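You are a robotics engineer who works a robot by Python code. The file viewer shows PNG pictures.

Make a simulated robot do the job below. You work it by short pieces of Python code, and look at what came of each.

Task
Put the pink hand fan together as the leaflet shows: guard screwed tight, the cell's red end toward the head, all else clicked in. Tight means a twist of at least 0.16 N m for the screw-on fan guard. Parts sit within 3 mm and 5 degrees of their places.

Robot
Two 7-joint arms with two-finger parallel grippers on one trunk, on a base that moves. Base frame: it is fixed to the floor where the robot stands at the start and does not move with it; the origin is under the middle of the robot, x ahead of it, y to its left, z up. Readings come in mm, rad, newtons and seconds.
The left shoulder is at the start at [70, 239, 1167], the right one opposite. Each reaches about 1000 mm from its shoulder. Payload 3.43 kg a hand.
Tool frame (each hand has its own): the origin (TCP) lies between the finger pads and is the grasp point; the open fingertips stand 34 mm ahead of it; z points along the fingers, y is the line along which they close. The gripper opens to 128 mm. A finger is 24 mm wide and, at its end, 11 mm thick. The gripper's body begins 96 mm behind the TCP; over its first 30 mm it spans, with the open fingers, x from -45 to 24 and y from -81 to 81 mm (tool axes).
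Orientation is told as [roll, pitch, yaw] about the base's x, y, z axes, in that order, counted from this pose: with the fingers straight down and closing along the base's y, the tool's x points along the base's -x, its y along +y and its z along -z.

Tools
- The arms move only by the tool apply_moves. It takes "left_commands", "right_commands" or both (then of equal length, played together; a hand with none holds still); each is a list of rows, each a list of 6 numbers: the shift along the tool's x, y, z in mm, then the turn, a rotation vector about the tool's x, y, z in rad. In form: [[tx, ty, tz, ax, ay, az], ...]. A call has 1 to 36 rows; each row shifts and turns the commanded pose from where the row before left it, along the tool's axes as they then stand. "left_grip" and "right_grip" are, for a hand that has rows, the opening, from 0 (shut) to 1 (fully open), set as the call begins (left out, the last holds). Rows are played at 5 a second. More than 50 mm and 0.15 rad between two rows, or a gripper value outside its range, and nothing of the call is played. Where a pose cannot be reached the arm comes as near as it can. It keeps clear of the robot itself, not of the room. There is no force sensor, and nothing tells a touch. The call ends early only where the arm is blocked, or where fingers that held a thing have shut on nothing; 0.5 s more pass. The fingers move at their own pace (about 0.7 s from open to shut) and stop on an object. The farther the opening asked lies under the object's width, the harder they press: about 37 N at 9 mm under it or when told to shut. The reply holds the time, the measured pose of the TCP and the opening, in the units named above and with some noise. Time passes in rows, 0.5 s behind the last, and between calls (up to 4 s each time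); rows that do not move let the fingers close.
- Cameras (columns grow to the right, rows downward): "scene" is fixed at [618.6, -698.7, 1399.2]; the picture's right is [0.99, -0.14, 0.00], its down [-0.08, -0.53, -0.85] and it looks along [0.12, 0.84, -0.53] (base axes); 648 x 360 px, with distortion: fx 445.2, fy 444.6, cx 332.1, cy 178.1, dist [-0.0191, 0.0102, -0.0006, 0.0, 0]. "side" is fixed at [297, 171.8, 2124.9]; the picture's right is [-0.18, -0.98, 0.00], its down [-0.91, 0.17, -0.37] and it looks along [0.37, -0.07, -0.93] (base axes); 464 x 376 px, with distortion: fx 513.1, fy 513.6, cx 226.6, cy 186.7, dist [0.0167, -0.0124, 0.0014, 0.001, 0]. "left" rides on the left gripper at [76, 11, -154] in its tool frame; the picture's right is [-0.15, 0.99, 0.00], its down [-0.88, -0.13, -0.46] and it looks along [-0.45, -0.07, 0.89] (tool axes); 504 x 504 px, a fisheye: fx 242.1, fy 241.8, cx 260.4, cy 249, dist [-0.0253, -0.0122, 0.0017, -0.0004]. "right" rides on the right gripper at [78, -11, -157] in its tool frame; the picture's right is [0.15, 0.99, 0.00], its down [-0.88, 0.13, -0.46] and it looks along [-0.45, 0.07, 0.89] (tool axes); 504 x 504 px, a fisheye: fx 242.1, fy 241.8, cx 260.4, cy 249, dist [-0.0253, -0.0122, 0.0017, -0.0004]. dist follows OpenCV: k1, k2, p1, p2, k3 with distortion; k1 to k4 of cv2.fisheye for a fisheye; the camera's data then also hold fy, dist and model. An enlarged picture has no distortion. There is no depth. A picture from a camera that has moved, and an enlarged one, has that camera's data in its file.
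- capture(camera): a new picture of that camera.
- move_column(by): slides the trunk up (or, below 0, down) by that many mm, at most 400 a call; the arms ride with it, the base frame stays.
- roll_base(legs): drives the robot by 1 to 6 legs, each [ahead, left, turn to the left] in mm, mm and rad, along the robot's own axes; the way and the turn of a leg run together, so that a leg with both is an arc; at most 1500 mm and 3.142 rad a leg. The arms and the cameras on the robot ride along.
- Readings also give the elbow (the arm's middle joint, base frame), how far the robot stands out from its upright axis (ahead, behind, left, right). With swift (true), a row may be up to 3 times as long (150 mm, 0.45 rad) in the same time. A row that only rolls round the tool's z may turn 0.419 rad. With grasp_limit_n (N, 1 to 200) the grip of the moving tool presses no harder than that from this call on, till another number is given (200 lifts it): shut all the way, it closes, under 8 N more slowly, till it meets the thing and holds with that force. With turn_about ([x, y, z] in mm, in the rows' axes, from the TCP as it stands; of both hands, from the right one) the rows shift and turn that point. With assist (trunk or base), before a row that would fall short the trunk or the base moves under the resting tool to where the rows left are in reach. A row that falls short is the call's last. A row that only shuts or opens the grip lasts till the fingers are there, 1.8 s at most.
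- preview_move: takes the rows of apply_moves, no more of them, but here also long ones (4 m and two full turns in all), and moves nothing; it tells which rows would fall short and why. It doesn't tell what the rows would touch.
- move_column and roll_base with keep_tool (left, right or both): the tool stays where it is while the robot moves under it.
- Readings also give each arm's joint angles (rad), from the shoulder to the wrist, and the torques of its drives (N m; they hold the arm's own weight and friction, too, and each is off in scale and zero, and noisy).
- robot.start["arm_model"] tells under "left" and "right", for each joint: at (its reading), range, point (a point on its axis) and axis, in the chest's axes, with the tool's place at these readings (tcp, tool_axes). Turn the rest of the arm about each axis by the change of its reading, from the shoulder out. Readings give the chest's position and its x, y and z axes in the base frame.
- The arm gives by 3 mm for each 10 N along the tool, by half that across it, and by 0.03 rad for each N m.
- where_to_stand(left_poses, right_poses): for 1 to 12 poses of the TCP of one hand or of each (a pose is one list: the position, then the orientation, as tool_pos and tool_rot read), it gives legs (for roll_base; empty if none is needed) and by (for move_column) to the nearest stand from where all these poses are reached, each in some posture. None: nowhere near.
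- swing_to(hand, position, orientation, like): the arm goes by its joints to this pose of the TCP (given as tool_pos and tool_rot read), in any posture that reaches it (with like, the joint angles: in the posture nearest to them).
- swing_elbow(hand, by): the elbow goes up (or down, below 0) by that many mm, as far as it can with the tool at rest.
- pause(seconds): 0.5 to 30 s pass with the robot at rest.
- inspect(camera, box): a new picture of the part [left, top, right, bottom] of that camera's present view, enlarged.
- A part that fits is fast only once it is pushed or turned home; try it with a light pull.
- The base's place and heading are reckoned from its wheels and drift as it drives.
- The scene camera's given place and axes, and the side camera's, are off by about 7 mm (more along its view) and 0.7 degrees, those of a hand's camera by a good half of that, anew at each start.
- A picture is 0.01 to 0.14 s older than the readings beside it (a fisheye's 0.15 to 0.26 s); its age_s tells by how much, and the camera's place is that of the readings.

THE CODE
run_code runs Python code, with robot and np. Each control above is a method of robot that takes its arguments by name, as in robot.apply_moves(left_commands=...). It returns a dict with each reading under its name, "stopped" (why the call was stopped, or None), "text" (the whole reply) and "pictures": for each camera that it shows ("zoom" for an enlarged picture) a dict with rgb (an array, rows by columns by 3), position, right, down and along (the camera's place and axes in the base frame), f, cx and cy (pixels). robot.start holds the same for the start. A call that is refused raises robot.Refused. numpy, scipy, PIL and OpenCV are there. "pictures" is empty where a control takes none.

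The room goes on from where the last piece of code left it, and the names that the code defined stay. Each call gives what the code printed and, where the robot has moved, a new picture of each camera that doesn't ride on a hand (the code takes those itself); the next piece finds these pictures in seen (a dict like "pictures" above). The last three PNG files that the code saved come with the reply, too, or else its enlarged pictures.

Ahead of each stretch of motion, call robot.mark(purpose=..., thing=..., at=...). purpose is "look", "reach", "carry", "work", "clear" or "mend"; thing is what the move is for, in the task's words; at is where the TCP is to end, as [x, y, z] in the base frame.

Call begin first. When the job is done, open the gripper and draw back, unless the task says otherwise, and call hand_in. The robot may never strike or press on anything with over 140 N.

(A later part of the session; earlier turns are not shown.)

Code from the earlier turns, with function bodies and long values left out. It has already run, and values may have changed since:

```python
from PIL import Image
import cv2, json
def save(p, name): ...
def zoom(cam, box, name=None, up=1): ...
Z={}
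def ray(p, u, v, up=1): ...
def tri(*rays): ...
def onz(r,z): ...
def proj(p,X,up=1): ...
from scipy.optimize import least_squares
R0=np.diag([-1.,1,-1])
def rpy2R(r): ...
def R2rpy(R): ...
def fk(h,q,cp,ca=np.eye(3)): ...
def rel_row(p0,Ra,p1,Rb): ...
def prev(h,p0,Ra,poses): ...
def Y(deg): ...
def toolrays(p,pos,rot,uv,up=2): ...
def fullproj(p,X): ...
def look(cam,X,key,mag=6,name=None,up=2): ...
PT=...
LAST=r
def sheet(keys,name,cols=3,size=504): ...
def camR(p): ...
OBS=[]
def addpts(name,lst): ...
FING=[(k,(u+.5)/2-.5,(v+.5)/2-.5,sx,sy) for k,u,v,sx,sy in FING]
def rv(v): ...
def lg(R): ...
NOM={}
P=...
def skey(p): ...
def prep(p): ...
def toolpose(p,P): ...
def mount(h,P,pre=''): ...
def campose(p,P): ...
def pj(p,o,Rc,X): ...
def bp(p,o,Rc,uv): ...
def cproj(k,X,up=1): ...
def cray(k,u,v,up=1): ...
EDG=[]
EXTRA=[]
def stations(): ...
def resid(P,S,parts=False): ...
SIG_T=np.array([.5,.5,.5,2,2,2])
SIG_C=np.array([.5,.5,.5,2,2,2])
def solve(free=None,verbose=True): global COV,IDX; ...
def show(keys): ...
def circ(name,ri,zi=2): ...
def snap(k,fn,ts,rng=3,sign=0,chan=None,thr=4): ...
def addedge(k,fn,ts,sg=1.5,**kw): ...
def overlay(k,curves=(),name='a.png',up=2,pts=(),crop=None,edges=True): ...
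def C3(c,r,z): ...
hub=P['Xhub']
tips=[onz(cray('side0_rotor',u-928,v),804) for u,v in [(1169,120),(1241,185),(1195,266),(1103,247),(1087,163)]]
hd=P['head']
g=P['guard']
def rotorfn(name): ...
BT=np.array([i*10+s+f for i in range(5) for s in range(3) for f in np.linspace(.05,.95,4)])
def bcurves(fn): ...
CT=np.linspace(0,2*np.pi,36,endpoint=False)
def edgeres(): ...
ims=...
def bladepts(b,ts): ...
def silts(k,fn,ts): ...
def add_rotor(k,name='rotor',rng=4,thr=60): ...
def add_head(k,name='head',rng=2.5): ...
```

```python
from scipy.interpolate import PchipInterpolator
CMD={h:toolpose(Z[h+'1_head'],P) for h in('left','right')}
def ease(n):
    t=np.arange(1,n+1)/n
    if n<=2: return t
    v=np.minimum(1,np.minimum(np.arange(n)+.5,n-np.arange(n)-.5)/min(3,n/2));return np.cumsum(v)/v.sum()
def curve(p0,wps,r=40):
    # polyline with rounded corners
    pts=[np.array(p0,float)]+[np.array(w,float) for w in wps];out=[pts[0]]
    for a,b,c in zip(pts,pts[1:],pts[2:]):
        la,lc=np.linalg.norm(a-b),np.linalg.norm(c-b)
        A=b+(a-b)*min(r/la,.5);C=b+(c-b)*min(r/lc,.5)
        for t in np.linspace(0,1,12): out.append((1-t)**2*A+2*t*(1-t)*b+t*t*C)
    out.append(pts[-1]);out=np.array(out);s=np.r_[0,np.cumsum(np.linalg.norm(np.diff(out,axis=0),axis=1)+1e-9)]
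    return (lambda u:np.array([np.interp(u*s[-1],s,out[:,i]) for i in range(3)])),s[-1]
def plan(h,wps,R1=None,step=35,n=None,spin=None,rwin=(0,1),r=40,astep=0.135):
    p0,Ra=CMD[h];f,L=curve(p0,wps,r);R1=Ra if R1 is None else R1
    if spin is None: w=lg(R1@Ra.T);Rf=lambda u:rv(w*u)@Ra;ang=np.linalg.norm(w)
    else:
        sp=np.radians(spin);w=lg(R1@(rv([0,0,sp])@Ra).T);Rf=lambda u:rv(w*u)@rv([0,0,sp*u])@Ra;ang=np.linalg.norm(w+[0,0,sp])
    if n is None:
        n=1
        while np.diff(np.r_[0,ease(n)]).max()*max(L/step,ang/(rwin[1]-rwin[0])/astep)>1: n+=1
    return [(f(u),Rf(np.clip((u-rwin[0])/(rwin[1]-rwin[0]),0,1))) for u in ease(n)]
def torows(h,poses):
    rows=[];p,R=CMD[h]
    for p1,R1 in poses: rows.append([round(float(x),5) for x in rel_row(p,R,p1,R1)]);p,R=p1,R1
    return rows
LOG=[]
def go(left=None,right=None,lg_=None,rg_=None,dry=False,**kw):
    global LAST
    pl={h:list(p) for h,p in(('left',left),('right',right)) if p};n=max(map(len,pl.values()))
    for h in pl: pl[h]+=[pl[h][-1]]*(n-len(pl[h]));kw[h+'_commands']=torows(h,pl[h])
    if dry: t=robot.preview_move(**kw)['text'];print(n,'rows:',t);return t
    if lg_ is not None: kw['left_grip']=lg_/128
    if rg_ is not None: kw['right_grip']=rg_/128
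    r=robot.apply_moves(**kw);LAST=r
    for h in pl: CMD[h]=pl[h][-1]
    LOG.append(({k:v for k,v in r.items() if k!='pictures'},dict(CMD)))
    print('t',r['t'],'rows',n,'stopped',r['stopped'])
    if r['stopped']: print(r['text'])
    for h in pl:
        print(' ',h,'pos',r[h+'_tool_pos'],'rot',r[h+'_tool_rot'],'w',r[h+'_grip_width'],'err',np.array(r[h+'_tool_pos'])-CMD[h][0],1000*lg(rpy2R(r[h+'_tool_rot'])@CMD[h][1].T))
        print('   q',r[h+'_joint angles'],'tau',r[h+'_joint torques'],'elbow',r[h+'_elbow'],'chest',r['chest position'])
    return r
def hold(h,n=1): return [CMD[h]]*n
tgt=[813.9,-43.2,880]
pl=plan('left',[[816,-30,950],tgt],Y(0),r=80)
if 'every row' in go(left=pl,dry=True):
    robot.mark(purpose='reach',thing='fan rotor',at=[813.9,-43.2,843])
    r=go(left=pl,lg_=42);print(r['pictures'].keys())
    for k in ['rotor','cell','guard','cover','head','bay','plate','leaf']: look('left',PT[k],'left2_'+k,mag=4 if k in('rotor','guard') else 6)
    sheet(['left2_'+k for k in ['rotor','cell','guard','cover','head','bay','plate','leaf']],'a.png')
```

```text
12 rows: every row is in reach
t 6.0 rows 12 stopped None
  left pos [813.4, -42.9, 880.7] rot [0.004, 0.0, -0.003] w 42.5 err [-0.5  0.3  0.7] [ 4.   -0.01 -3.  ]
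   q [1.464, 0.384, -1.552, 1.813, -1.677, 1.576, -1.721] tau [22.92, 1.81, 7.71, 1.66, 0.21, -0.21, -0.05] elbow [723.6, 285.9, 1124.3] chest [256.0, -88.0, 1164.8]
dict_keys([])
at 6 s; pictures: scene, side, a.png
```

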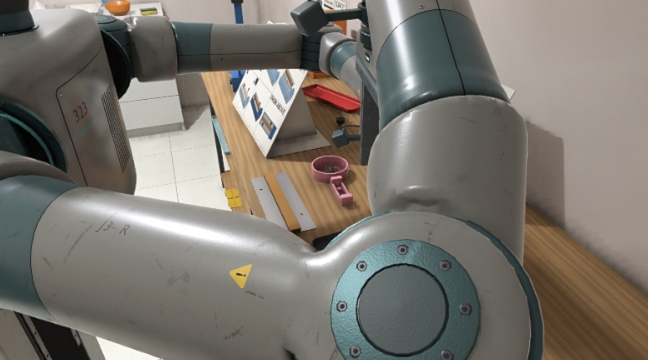

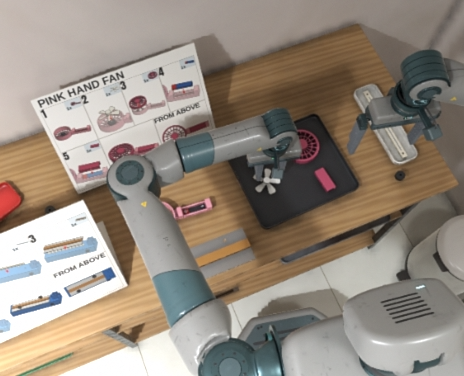

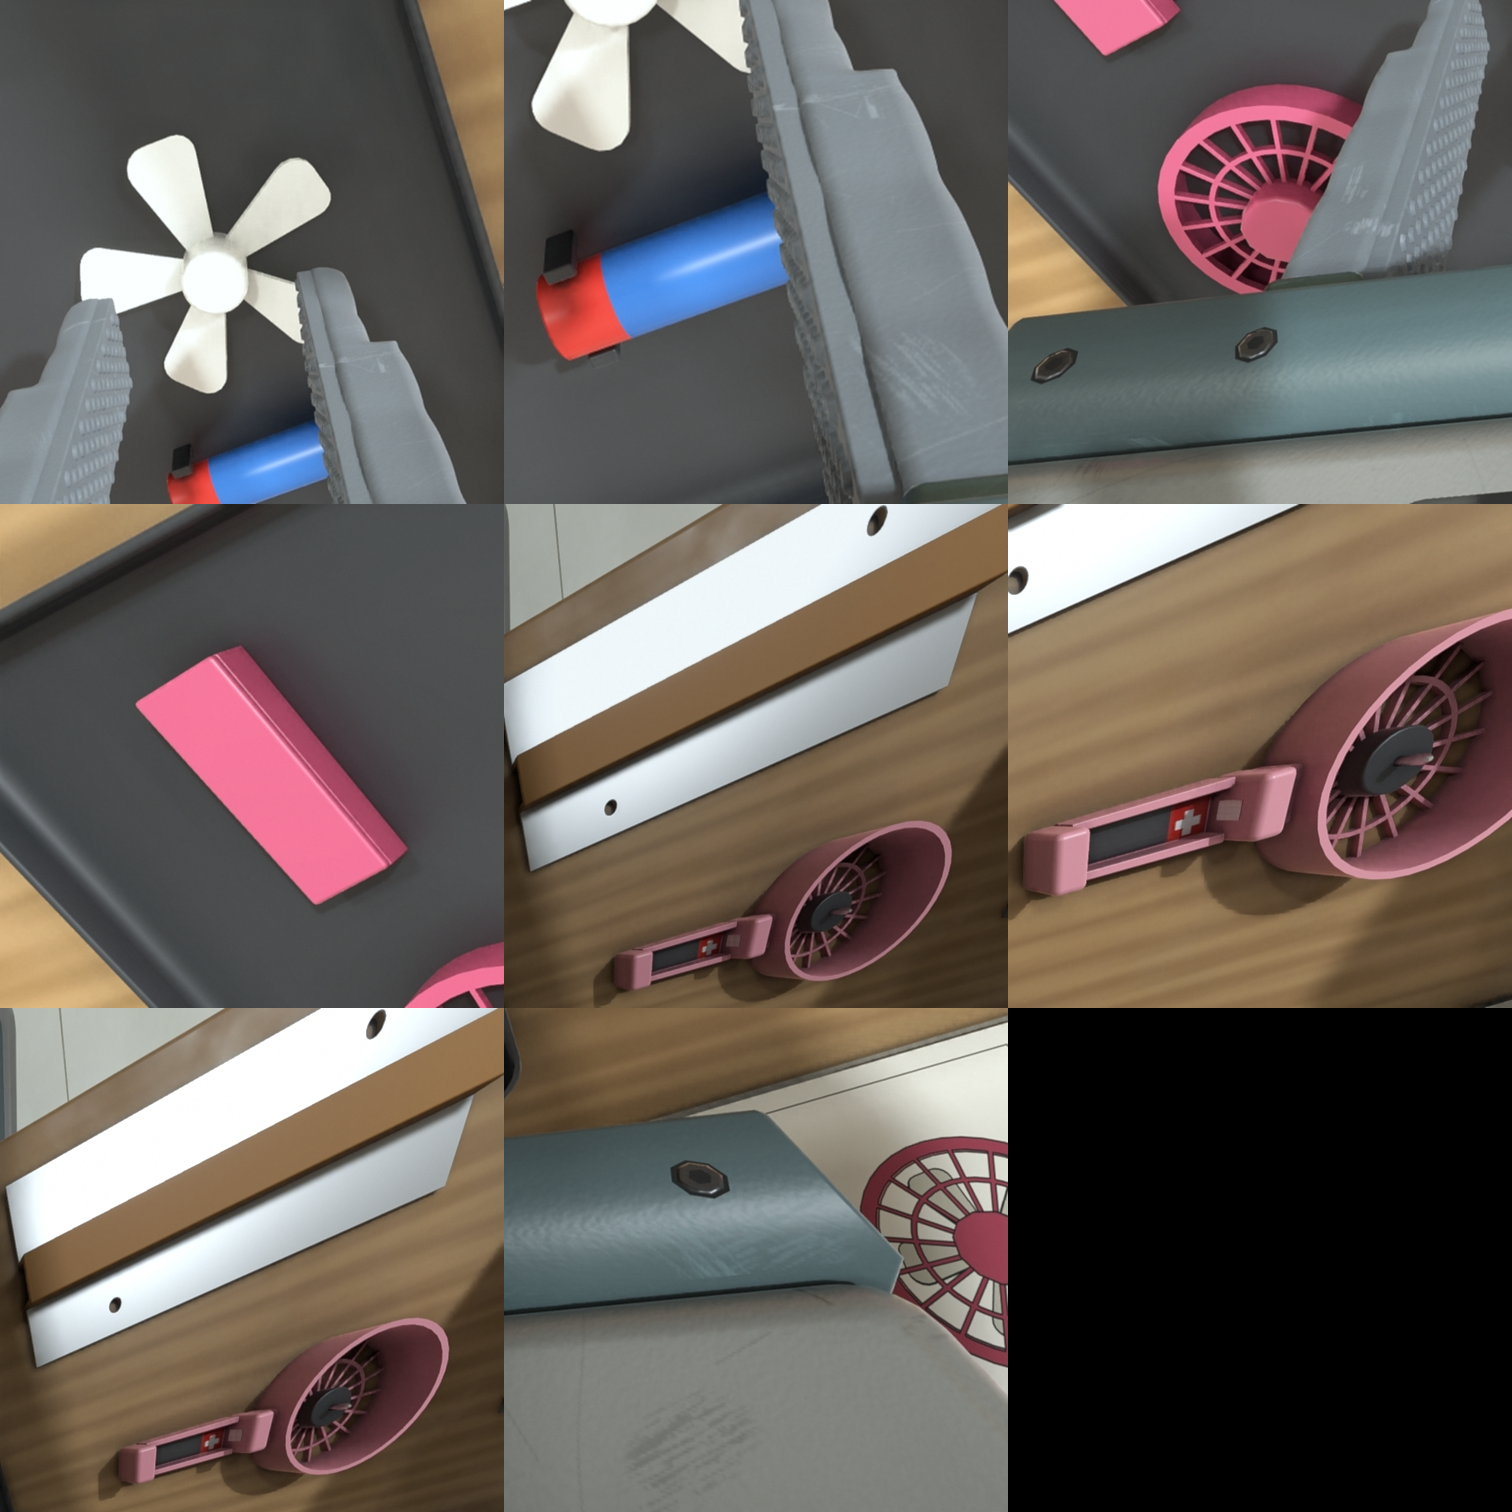

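```python
addpts('plus',[('left2_bay',1187,823),('left2_head',710,947)])
addpts('motor',[('left2_bay',1398,761)])
addpts('hA',[('left2_head',611,807)]);addpts('hB',[('left2_plate',376,1024)])
addpts('P2',[('left2_head',948,685)]);addpts('P3',[('left2_head',531,871)]);addpts('P4',[('left2_plate',7,1187)])
addpts('c2',[('left2_cover',318,905)]);addpts('c3',[('left2_cover',137,704)])
solve();add_rotor('left2_rotor');add_head('left2_head');solve()
show(['head','guard','rotor','blade','Xhub','Xknob','Xmotor','left','right','S_left_6.0','nleft','fing'])
def tp(k):
    t,R=toolpose(Z[k],P);print(k,'tool',t,'rpy mrad',1000*R2rpy(R),'tips',t+34*R[:,2]);return t,R
tp('left2_rotor')
print(1000*lg(camR(Z['left2_rotor'])@NOM['left'][1].T@R0.T))
c=P['rotor']
overlay('left2_rotor',bcurves(rotorfn('rotor'))+[C3(c,9.2,c[2]+10.5),C3(c,9.2,c[2])],'a.png',3,crop=(150,300,1200,1350))
```

```text
rms pts 0.597215826217552 fing 0.48678591870271376
  out ('c1', 'side0_cover', 171, 144) [ 0.4  -2.06]
  out ('hub', 'side0_rotor', 234, 186) [-2.26  0.38]
rms pts 0.5966984174436215 fing 0.5007550534018833
  out ('c1', 'side0_cover', 171, 144) [ 0.42 -2.1 ]
  out ('hub', 'side0_rotor', 234, 186) [-2.24  0.36]
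head [754.07 266.07 824.93  45.95  42.78] +- [0.63 0.47 1.07 0.07 0.07]
guard [ 900.46 -161.62  815.17   49.93   43.76] +- [0.58 0.39 1.03 0.08 0.09]
rotor [812.99 -42.71 805.1  -18.63] +- [0.53 0.33 1.01 0.12]
blade [ 4.67  9.83 38.13 15.21  0.44] +- [0.13 0.1  0.09 0.86 0.27]
Xhub [812.97 -41.76 815.95] +- [0.57 0.41 1.07]
Xknob [ 900.14 -161.73  823.05] +- [0.63 0.47 1.1 ]
Xmotor [754.01 266.22 808.47] +- [0.67 0.54 1.13]
left [ 6.99  3.24 -4.74 -0.3   1.38 -1.79] +- [0.51 0.35 0.89 1.39 1.68 1.26]
right [-4.56  5.18  6.38  3.38  0.11  6.3 ] +- [0.48 0.39 0.85 1.65 1.89 1.26]
S_left_6.0 [ 0.45 -0.58 -0.23 -0.18 -0.5  -0.96] +- [0.33 0.31 0.36 1.21 1.36 1.1 ]
nleft [ 0.21  0.37  0.12 -0.38  0.34 -0.33] +- [0.43 0.44 0.4  1.41 1.42 1.38]
fing [11.55  0.04] +- [0.09 0.28]
left2_rotor tool [813.85 -43.48 880.47] rpy mrad [ 3.82 -0.5  -3.96] tips [813.87 -43.35 846.47]
[ 5.09  1.28 -2.86]
at 6 s; pictures: a.png
```

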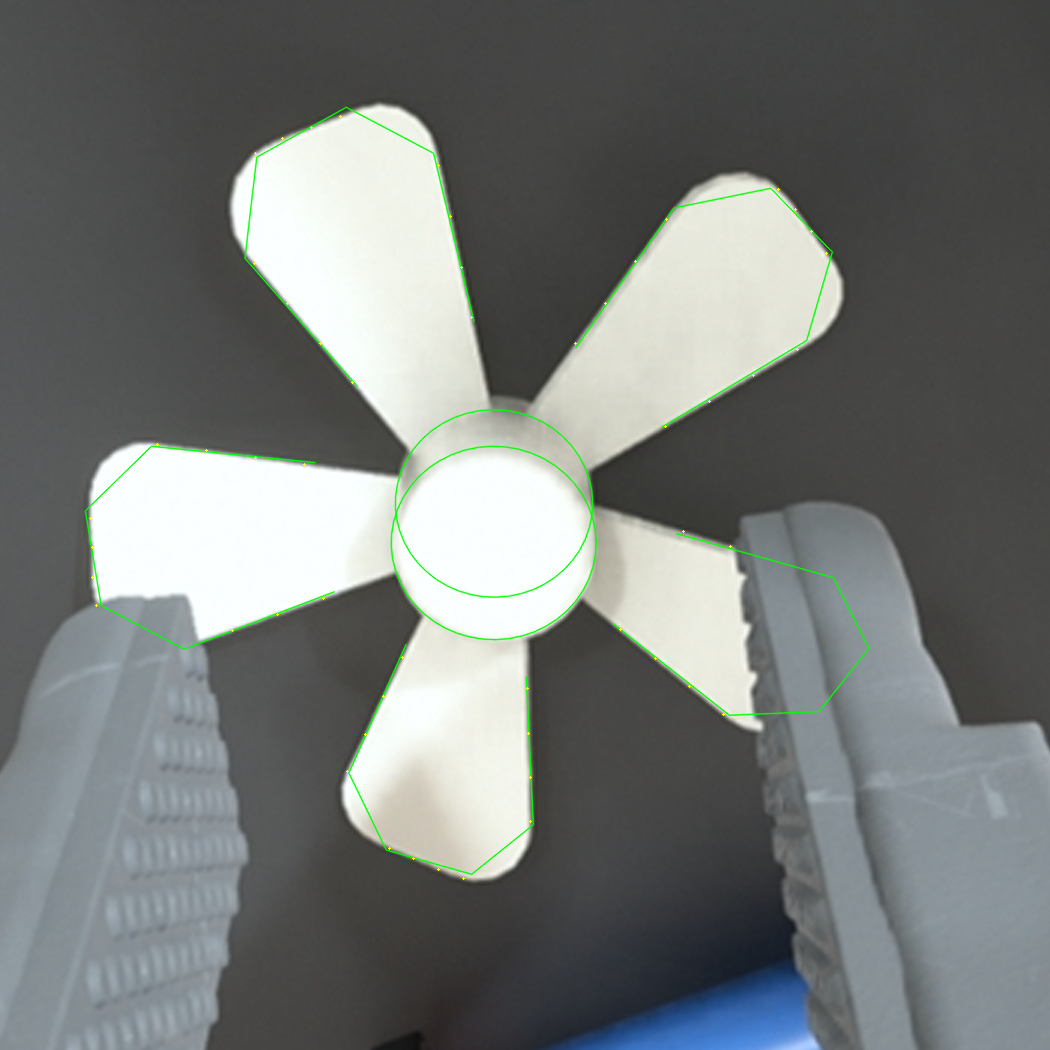

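```python
CMD['left']=toolpose(Z['left2_rotor'],P)
robot.mark(purpose='reach',thing='fan rotor',at=[813.0,-42.7,843.0])
go(left=plan('left',[[813.0,-42.7,843.0]],Y(0),step=14),lg_=30)
look('left',P['rotor'][:3],'left3_rotor',mag=4)
go(left=hold('left'),lg_=0,grasp_limit_n=30)
look('left',P['rotor'][:3],'left4_rotor',mag=4)
for k in ['head','cover']: look('left',PT[k],'left4_'+k)
look('right',P['rotor'][:3],'right4_rotor',name='c.png')
overlay('left3_rotor',bcurves(rotorfn('rotor')),'a.png',2)
overlay('left4_rotor',bcurves(rotorfn('rotor')),'b.png',2)
```

```text
t 7.5 rows 6 stopped None
  left pos [812.8, -42.5, 843.9] rot [-0.004, 0.001, 0.004] w 29.6 err [-0.2  0.2  0.9] [-4.    0.99  4.  ]
   q [1.41, 0.386, -1.58, 1.799, -1.731, 1.532, -1.724] tau [23.01, 1.66, 7.53, 2.0, 0.04, -0.44, -0.07] elbow [722.2, 284.6, 1097.1] chest [256.0, -87.9, 1164.8]
t 8.7 rows 1 stopped None
  left pos [812.6, -42.4, 843.9] rot [-0.004, 0.0, 0.005] w 0.3 err [-0.4  0.3  0.9] [-4.   -0.01  5.  ]
   q [1.41, 0.386, -1.581, 1.803, -1.735, 1.532, -1.721] tau [23.09, 1.77, 7.05, 2.08, -0.04, -0.5, -0.02] elbow [722.2, 284.6, 1097.1] chest [256.0, -87.9, 1164.8]
at 9 s; pictures: scene, side, c.png, a.png, b.png
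```

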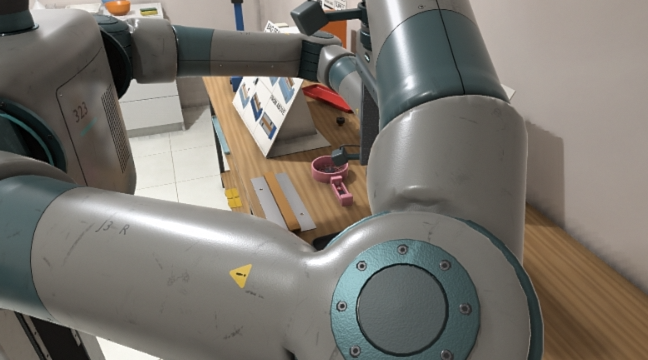

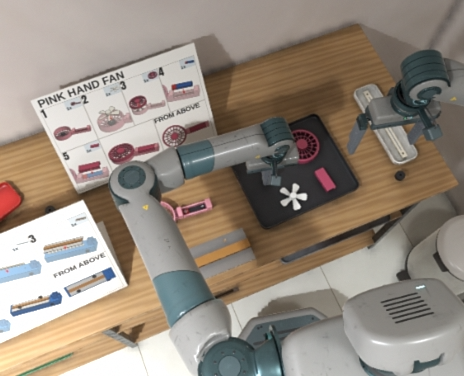

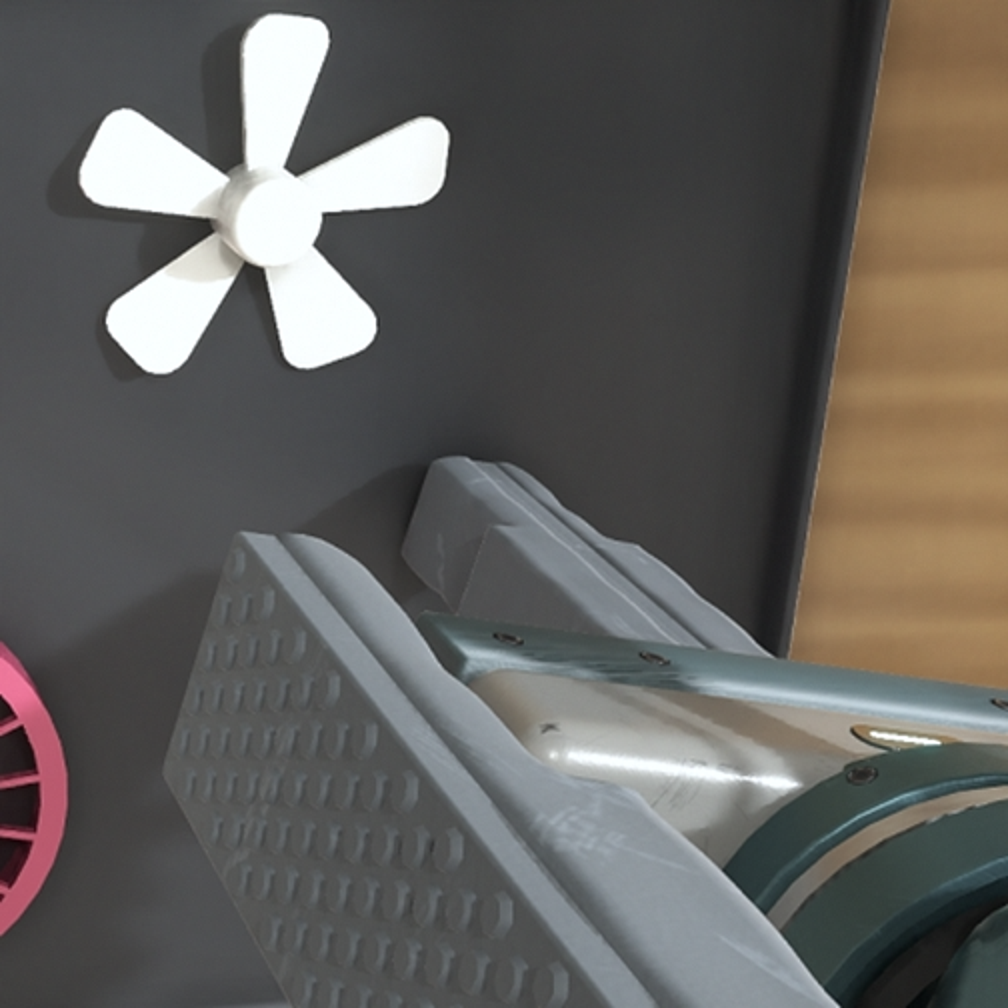

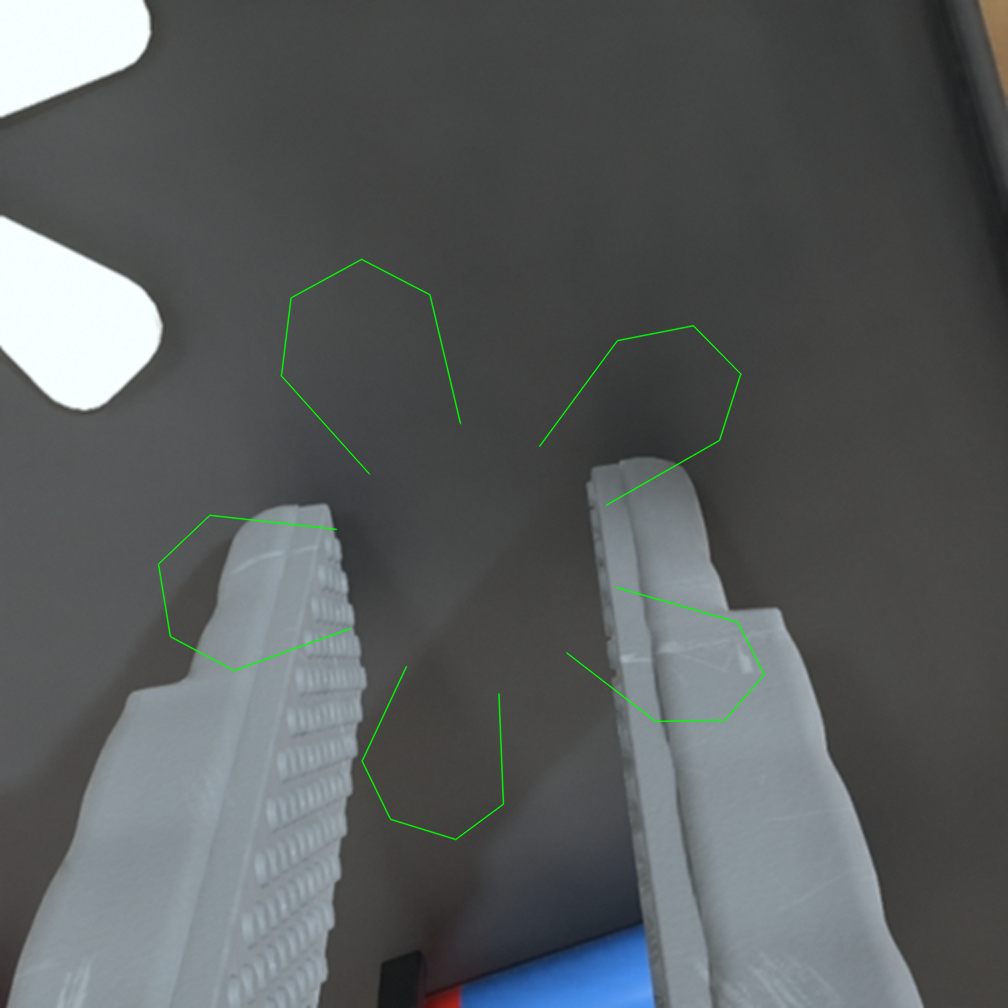

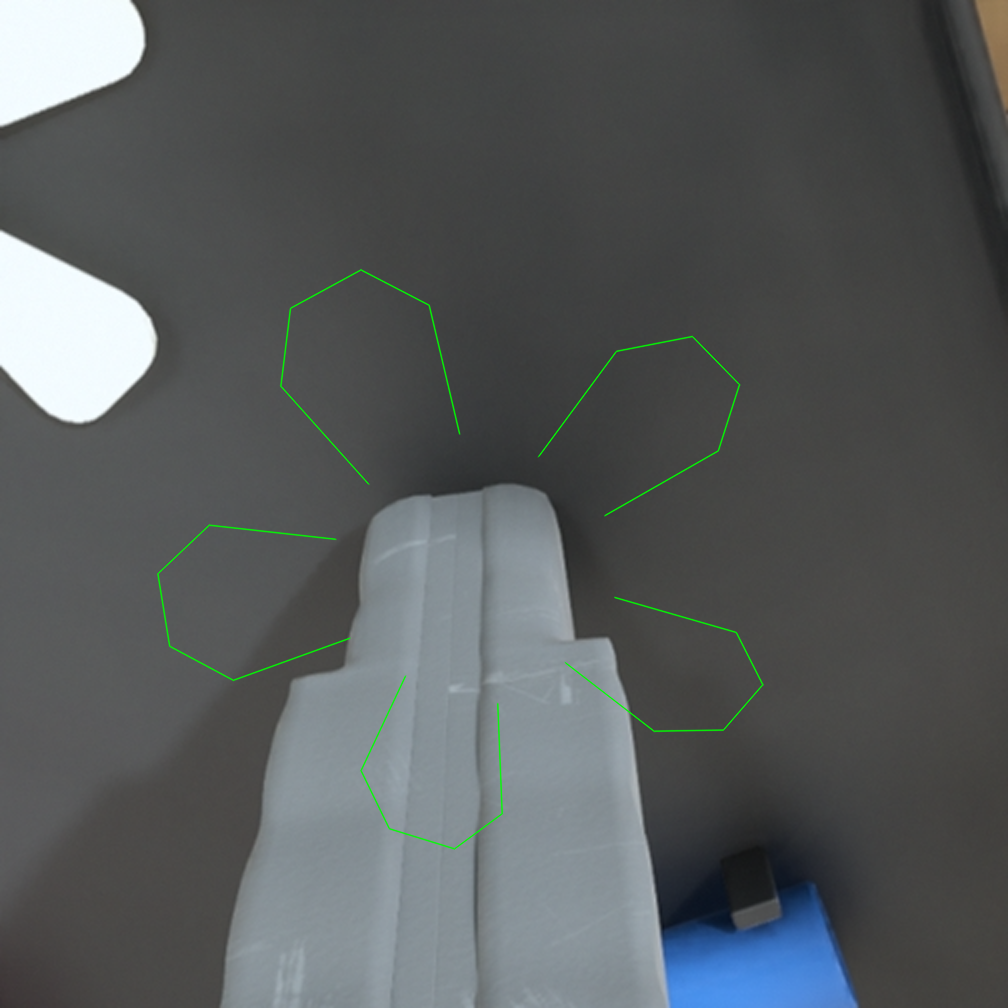

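```python
look('left',[813,-43,812],'left4_tip',name='a.png')
look('side',[790,-70,812],'side4_tip',name='b.png',up=3)
look('left',[765,-100,805],'left4_rot',mag=4,name='c.png')
for k in ['head','guard','plate']: look('right',PT[k],'right4_'+k)
def toolpt(k,u,v,up=2,z=34):
    p=Z[k];m,Rm=mount(p['cam'],P);d=bp(p,m,Rm,[(u+.5)/up-.5,(v+.5)/up-.5])[0];return onz((m,d),z)
for k,uv,up in [('lf2',(245,212),2),('lf2',(207,221),2),('left2_rotor',(150+785,300+509),3),('left2_rotor',(150+742,300+517),3),('left3_rotor',(622,461),2),('left3_rotor',(592,467),2),('left4_rotor',(484,489),2),('lf1',(716,189),2),('lf1',(680,190),2),('left2_rotor',(150+143,300+597),3),('left2_rotor',(150+189,300+596),3),('left3_rotor',(298,506),2),('left3_rotor',(329,505),2),('left4_rotor',(432,496),2)]:
    print(k,Z[k]['w']/2,toolpt(k,*uv,up))
print(tri(cray('left4_rotor',432,496,2),cray('right4_rotor',468,458,2)))
print(onz(cray('right4_rotor',277,222,2),816))
```

```text
lf2 64.0 [11.72 67.36 34.  ]
lf2 64.0 [11.38 64.14 34.  ]
left2_rotor 21.25 [11.84 25.06 34.  ]
left2_rotor 21.25 [11.67 21.72 34.  ]
left3_rotor 14.8 [11.87 18.82 34.  ]
left3_rotor 14.8 [11.65 15.35 34.  ]
left4_rotor 0.15 [11.84  2.95 34.  ]
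lf1 64.0 [ 11.49 -64.07  34.  ]
lf1 64.0 [ 11.86 -67.25  34.  ]
left2_rotor 21.25 [ 11.89 -25.34  34.  ]
left2_rotor 21.25 [ 11.45 -21.76  34.  ]
left3_rotor 14.8 [ 11.84 -18.81  34.  ]
left3_rotor 14.8 [ 11.44 -15.25  34.  ]
left4_rotor 0.15 [11.87 -3.09 34.  ]
(array([800.86, -45.77, 809.21]), [0.1, 0.1])
[ 756.63 -103.43  816.  ]
at 9 s; pictures: a.png, b.png, c.png
```

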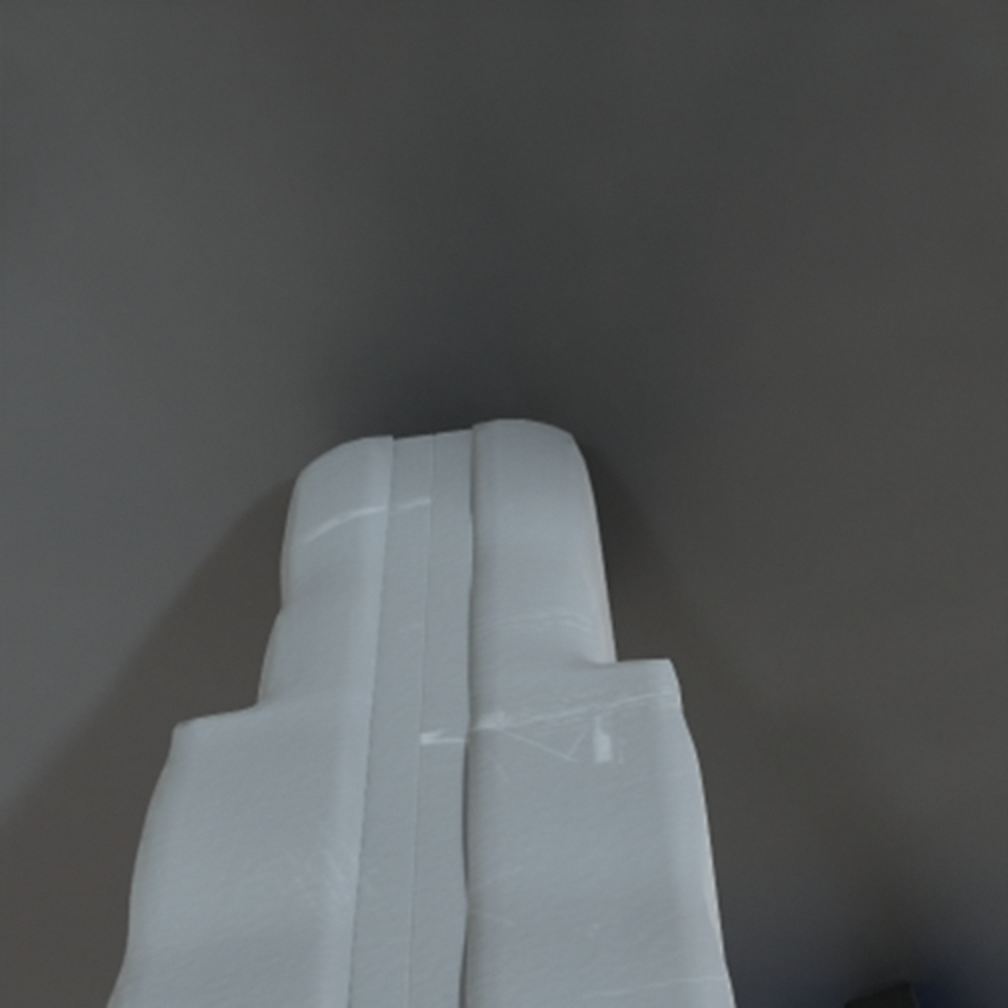

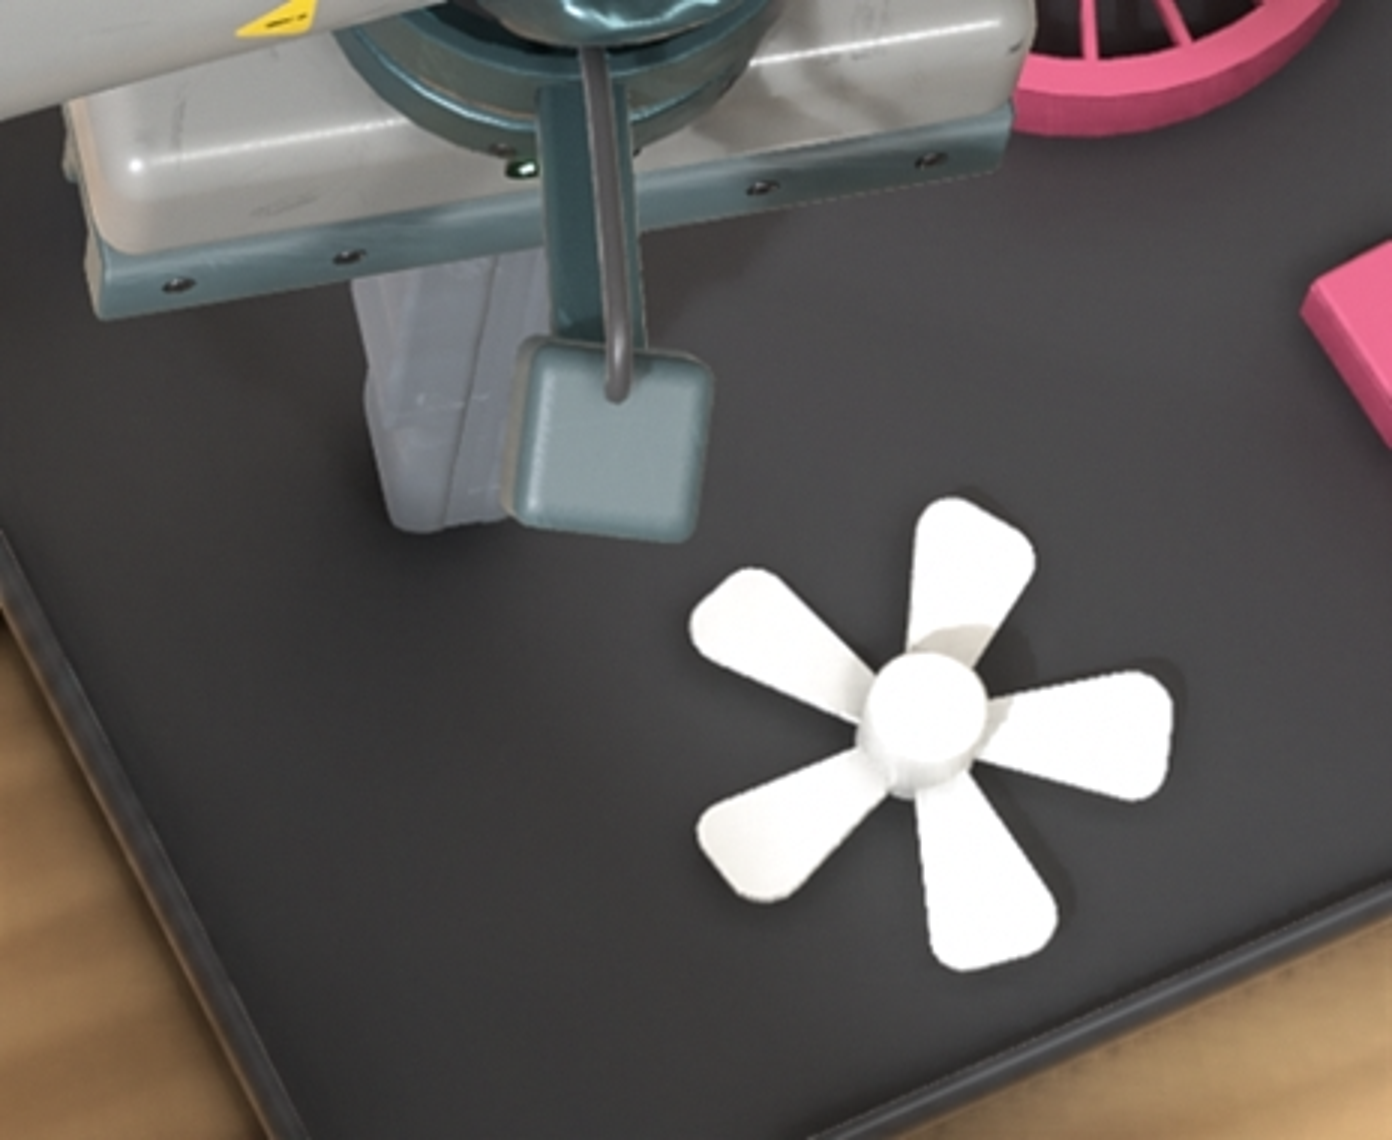

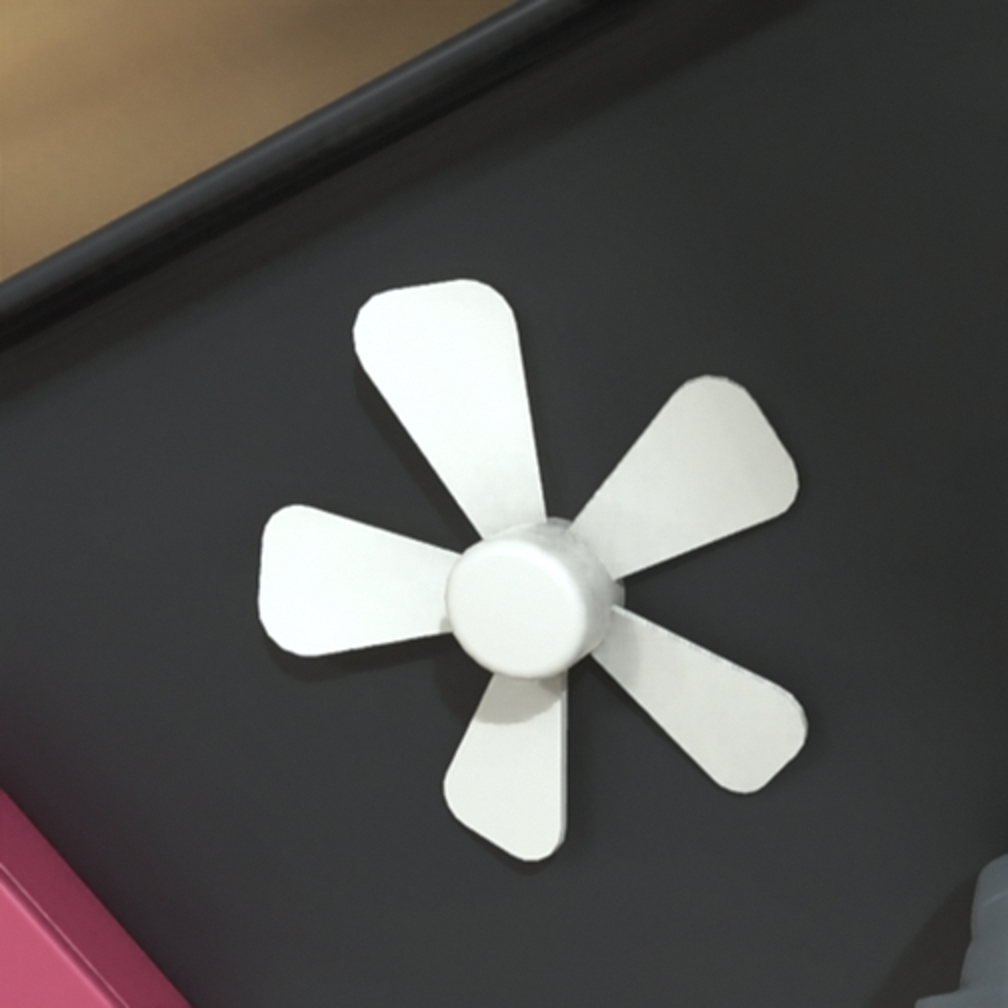

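```python
def dn(u,up): return (u+.5)/up-.5
P['seam']=np.array([11.8,4.0])
SEAM=[]
def addseam(k,u,v,sy,up=2): SEAM.append((k,dn(u,up),dn(v,up),sy))
addseam('lf2',245,212,1);addseam('lf1',680,190,-1);addseam('left2_rotor',935,809,1,3);addseam('left2_rotor',293,897,-1,3);addseam('left3_rotor',622,461,1);addseam('left3_rotor',298,506,-1)
addseam('rf1',608,331,-1);addseam('rf2',353,264,1)
for k,u,v,up,sy in [('left2_rotor',892,817,3,1),('left2_rotor',339,896,3,-1),('left3_rotor',592,467,2,1),('left3_rotor',329,505,2,-1)]: FING.append((k,dn(u,up),dn(v,up),1,sy))
def seamres(P): return np.concatenate([(pj(Z[k],*mount(Z[k]['cam'],P),[P['seam'][0],sy*(Z[k]['w']/2+P['seam'][1]),34])[0]-[u,v])/1.0 for k,u,v,sy in SEAM])
EXTRA[:]=[seamres]
import inspect as _i
def resid(P,S,parts=False):
    cache={}
    def cp(k):
        p=Z[k];kk=skey(p)
        if kk not in cache: cache[kk]=campose(p,P)
        return cache[kk]
    ro=[(pj(Z[k],*cp(k),P['X'+n])[0]-[u,v])/1.2 for n,k,u,v in OBS]
    rf=[(pj(Z[k],*mount(Z[k]['cam'],P),[sx*P['fing'][0],sy*(Z[k]['w']/2+P['fing'][1]),34])[0]-[u,v])/1.2 for k,u,v,sx,sy in FING]
    re=[((pj(Z[k],*cp(k),fn(P,ts))-uv)*nn).sum(1)/sg for k,fn,ts,uv,nn,sg in EDG]
    rp=[P[c]/np.array([7,7,7,12,12,12]) for c in('scene','side')]+[P[c]/np.array([6,6,6,7,7,7]) for c in('left','right')]+[P['n'+c]/3 for c in('left','right')]+[P['drift']/np.array([5,5,6]),(P['fing']-[11.6,0.7])/np.array([1,2])]
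    rs=[]
    for s,p in S.items():
        t,R=toolpose(p,P);m,Rm=mount(p['cam'],P,'n')
        rs+= [P[s]/SIG_T, np.r_[t+R@m-p['position'],1000*cv2.Rodrigues(R@Rm@p['Rc'].T)[0].ravel()]/SIG_C]
    rx=[np.atleast_1d(f(P)) for f in EXTRA]
    if parts: return ro,rf,re,rs
    return np.concatenate(ro+rf+re+rp+rs+rx)
solve()
P['rotor2']=np.r_[onz(cray('left4_rot',515,607,2),P['rotor'][2]+11)[:2],P['rotor'][2],0]
d=onz(cray('left4_rot',260,580,2),P['rotor'][2])-P['rotor2'][:3];P['rotor2'][3]=np.degrees(np.arctan2(d[1],d[0]))
n0=len(EDG)
for it in range(2):
    del EDG[n0:]
    for k in ['left4_rot','right4_rotor','side4_tip']: add_rotor(k,'rotor2',rng=6-2*it)
    add_head('left4_head',rng=3-it);add_head('right4_head',rng=3-it);add_head('right4_guard','guard',rng=4-it)
    solve()
edgeres()
show(['head','guard','rotor','rotor2','blade','Xhub','Xknob','Xmotor','left','right','fing','seam','XP3'])
tp('left4_rot');tp('left2_rotor')
print(tri(cray('left4_rotor',432,496,2),cray('right4_rotor',468,458,2)))
print(tri(cray('left4_rotor',484,489,2),cray('side4_tip',441,528,3)))
```

```text
rms pts 0.5978138207893082 fing 0.48946292943658903
  out ('c1', 'side0_cover', 171, 144) [ 0.43 -2.1 ]
  out ('hub', 'side0_rotor', 234, 186) [-2.23  0.36]
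rms pts 0.6014393269101865 fing 0.4913546894565745
  out ('c1', 'side0_cover', 171, 144) [ 0.37 -2.14]
  out ('hub', 'side0_rotor', 234, 186) [-2.28  0.35]
rms pts 0.6009804972742978 fing 0.49075483458728886
  out ('c1', 'side0_cover', 171, 144) [ 0.37 -2.14]
  out ('hub', 'side0_rotor', 234, 186) [-2.28  0.34]
scene0_rotor 59 med 0.45 rms 0.87 | side0_rotor 60 med 0.26 rms 0.49 | left1_cell 60 med 0.48 rms 0.64 | right1_rotor 52 med 0.34 rms 0.52 | scene0_head 36 med 0.25 rms 0.23 | scene0_head 36 med 0.21 rms 0.40 | side1_head 35 med 0.22 rms 0.23 | side1_head 36 med 0.13 rms 0.28 | left0_head 36 med 0.08 rms 0.19 | left0_head 36 med 0.24 rms 0.25 | left1_head 35 med 0.20 rms 0.32 | left1_head 35 med 0.15 rms 0.39 | right1_bay 35 med 0.12 rms 0.19 | right1_bay 36 med 0.08 rms 0.16 | scene0_guard 36 med 0.18 rms 0.30 | scene0_guard 18 med 0.15 rms 0.20 | side0_guard 36 med 0.16 rms 0.20 | side0_guard 19 med 0.13 rms 0.18 | left1_guard 36 med 0.12 rms 0.18 | left1_guard 25 med 0.18 rms 0.28 | right1_guard 36 med 0.19 rms 0.21 | right1_guard 18 med 0.17 rms 0.21 | left2_rotor 53 med 0.46 rms 0.80 | left2_head 36 med 0.15 rms 0.19 | left2_head 36 med 0.20 rms 0.47 | left4_rot 60 med 0.58 rms 0.88 | right4_rotor 60 med 0.43 rms 0.60 | side4_tip 60 med 0.27 rms 0.49 | left4_head 22 med 0.02 rms 0.15 | left4_head 23 med 0.02 rms 0.17 | right4_head 36 med 0.03 rms 0.32 | right4_head 36 med 0.03 rms 0.13 | right4_guard 35 med 0.18 rms 0.20 | right4_guard 18 med 0.23 rms 0.25 | 
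head [753.08 266.23 827.35  45.97  42.78] +- [0.47 0.41 0.73 0.07 0.06]
guard [ 899.67 -161.5   817.96   49.94   43.79] +- [0.43 0.31 0.69 0.07 0.08]
rotor [812.13 -42.62 807.74 -18.6 ] +- [0.37 0.26 0.67 0.11]
rotor2 [ 755.55 -104.59  807.82 -100.27] +- [0.36 0.27 0.69 0.12]
blade [ 4.64  9.82 38.11 15.55  0.59] +- [0.1  0.07 0.08 0.81 0.24]
Xhub [812.11 -41.67 818.58] +- [0.44 0.36 0.76]
Xknob [ 899.32 -161.61  825.84] +- [0.5  0.4  0.79]
Xmotor [753.03 266.38 810.88] +- [0.52 0.49 0.81]
left [ 8.15  3.44 -7.17 -0.12  0.88 -2.05] +- [0.38 0.29 0.52 1.22 1.54 0.99]
right [-3.62  5.22  4.03  3.75  0.    6.15] +- [0.36 0.33 0.45 1.39 1.61 0.99]
fing [11.7   0.83] +- [0.08 0.14]
seam [11.96  4.18] +- [0.11 0.14]
XP3 [694.38  49.02 801.52] +- [0.43 0.41 0.8 ]
left4_rot tool [812.41 -42.74 843.69] rpy mrad [-2.13  0.39  5.23] tips [812.4  -42.81 809.69]
left2_rotor tool [814.   -43.52 880.67] rpy mrad [ 3.51 -0.81 -3.84] tips [814.03 -43.4  846.67]
(array([799.99, -45.94, 810.57]), [0.1, 0.1])
(array([800.71, -39.94, 808.8 ]), [0.0, 0.0])
at 9 s; pictures: none, as the robot has not moved
```

```python
c=P['rotor2']
print(CMD['left'][0],1000*R2rpy(CMD['left'][1]))
CMD['left']=(CMD['left'][0]+[-0.2,-0.1,0.3],CMD['left'][1])
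robot.mark(purpose='mend',thing='fan rotor',at=[c[0],c[1],846.6])
pl=plan('left',[[812,-43,875],[c[0],c[1],875],[c[0],c[1],853]],Y(0),step=22,r=18)
pl+=[(np.array([c[0],c[1],z]),Y(0)) for z in (850,847.8,846.5)]
go(left=pl,lg_=32)
look('left',c[:3],'left5_rot',mag=4);look('right',c[:3],'right5_rot',name='b.png')
overlay('left5_rot',bcurves(rotorfn('rotor2')),'a.png',2)
```

```text
[813.  -42.7 843. ] [-0.  0.  0.]
t 11.5 rows 12 stopped None
  left pos [755.7, -104.0, 846.9] rot [-0.004, 0.002, 0.005] w 32.0 err [0.15 0.59 0.4 ] [-4.    1.99  5.  ]
   q [1.41, 0.262, -1.602, 1.885, -1.745, 1.546, -1.511] tau [22.45, 1.1, 6.87, 2.08, 0.12, -0.29, 0.0] elbow [733.5, 234.4, 1100.1] chest [256.1, -87.3, 1166.9]
at 11 s; pictures: scene, side, b.png, a.png
```

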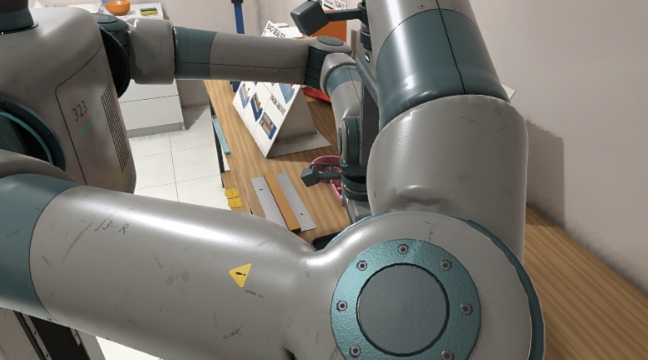

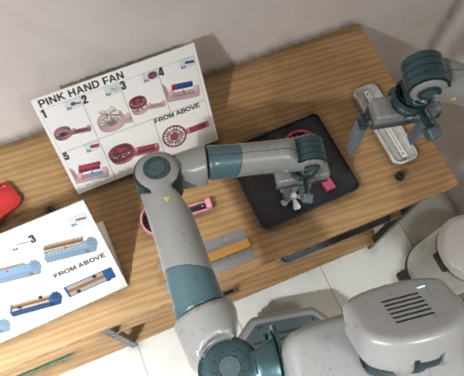

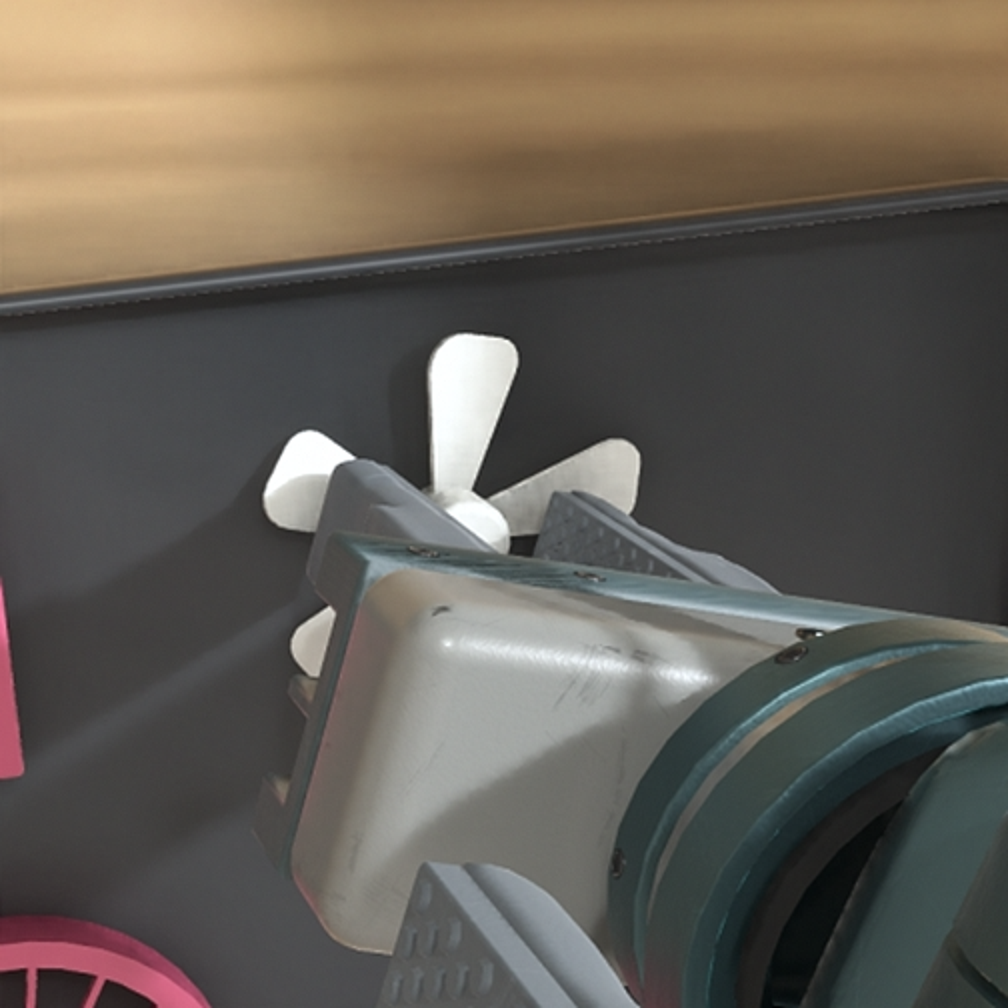

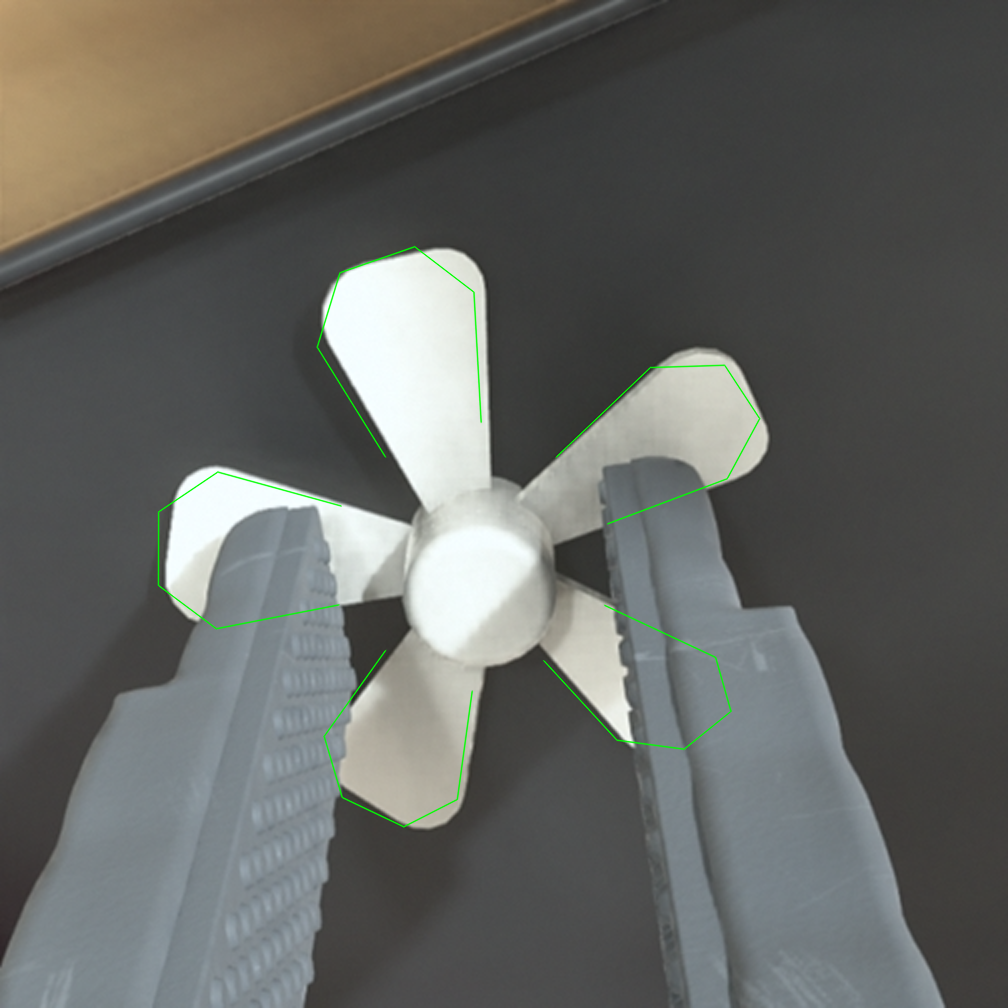

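```python
robot.mark(purpose='reach',thing='fan rotor',at=[c[0],c[1],846.6])
go(left=hold('left'),lg_=0,grasp_limit_n=30)
look('left',c[:3],'left6_rot',mag=4)
def asTool(k):
    # a copy of a hand picture whose 'world' is the tool frame
    p=dict(Z[k]);p['tp']=np.zeros(3);p['Rt']=np.eye(3);p['Rc']=camR(p);p['t']=99999.;Z[k+'T']=p;return k+'T'
def fit_local(name,edges,prior=None):
    x0=P[name].copy()
    def f(x):
        Q=dict(P);Q[name]=x
        r=[((cproj(k,fn(Q,ts))-uv)*nn).sum(1) for k,fn,ts,uv,nn in edges]
        if prior is not None: r.append((x-prior[0])/prior[1])
        return np.concatenate(r)
    s=least_squares(f,x0,loss='soft_l1',f_scale=.7);P[name]=s.x
    sd=np.sqrt(np.diag(np.linalg.pinv(s.jac.T@s.jac)))
    return s.x,sd,np.median(np.abs(s.fun)),len(s.fun)
def pose6(x): return x[:3],rv(np.radians([x[4],x[5],0]))@rv([0,0,np.radians(x[3])])
def rotorT(P,ts):
    t,R=pose6(P['_rT']);return bladepts(P['blade'],ts)@R.T@R0.T+t
def rotor_in_hand(k,x0):
    kt=asTool(k);P['_rT']=np.array(x0,float)
    for rng in (8,4,3):
        e=[(kt,rotorT)+snap(kt,rotorT,silts(kt,rotorT,BT),rng=rng,sign=-1,thr=40)];o=fit_local('_rT',e)
    print(k,*o);im=overlay(kt,bcurves(rotorT),None,2);x=P.pop('_rT');return x,im
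x5,im=rotor_in_hand('left5_rot',[0,0,39,-100.3,0,0])
x6,im=rotor_in_hand('left6_rot',x5);Image.fromarray(im).save('a.png')
pl=plan('left',[[c[0],c[1],900],[753.1,200,900],[753.1,266.2,885]],Y(0),step=35,r=30)
go(left=pl,dry=True)
```

```text
t 12.3 rows 1 stopped None
  left pos [755.8, -104.1, 846.9] rot [-0.002, 0.004, 0.005] w 16.5 err [0.25 0.49 0.4 ] [-2.01  3.99  5.  ]
   q [1.41, 0.26, -1.602, 1.883, -1.742, 1.548, -1.513] tau [23.1, 0.46, 7.91, 1.11, 0.2, -0.21, -0.11] elbow [734.0, 231.5, 1100.0] chest [256.1, -87.3, 1166.9]
left5_rot [  -0.42    0.54   40.77 -100.47    0.39   -0.65] [0.31 0.09 0.78 0.2  0.95 0.61] 0.7324560720660671 46
left6_rot [  -0.53   -0.3    39.11 -100.67   -0.85   -0.93] [0.3  0.1  0.71 0.22 0.77 0.76] 0.49580377796855046 38
15 rows: every row is in reach
at 12 s; pictures: scene, side, a.png
```

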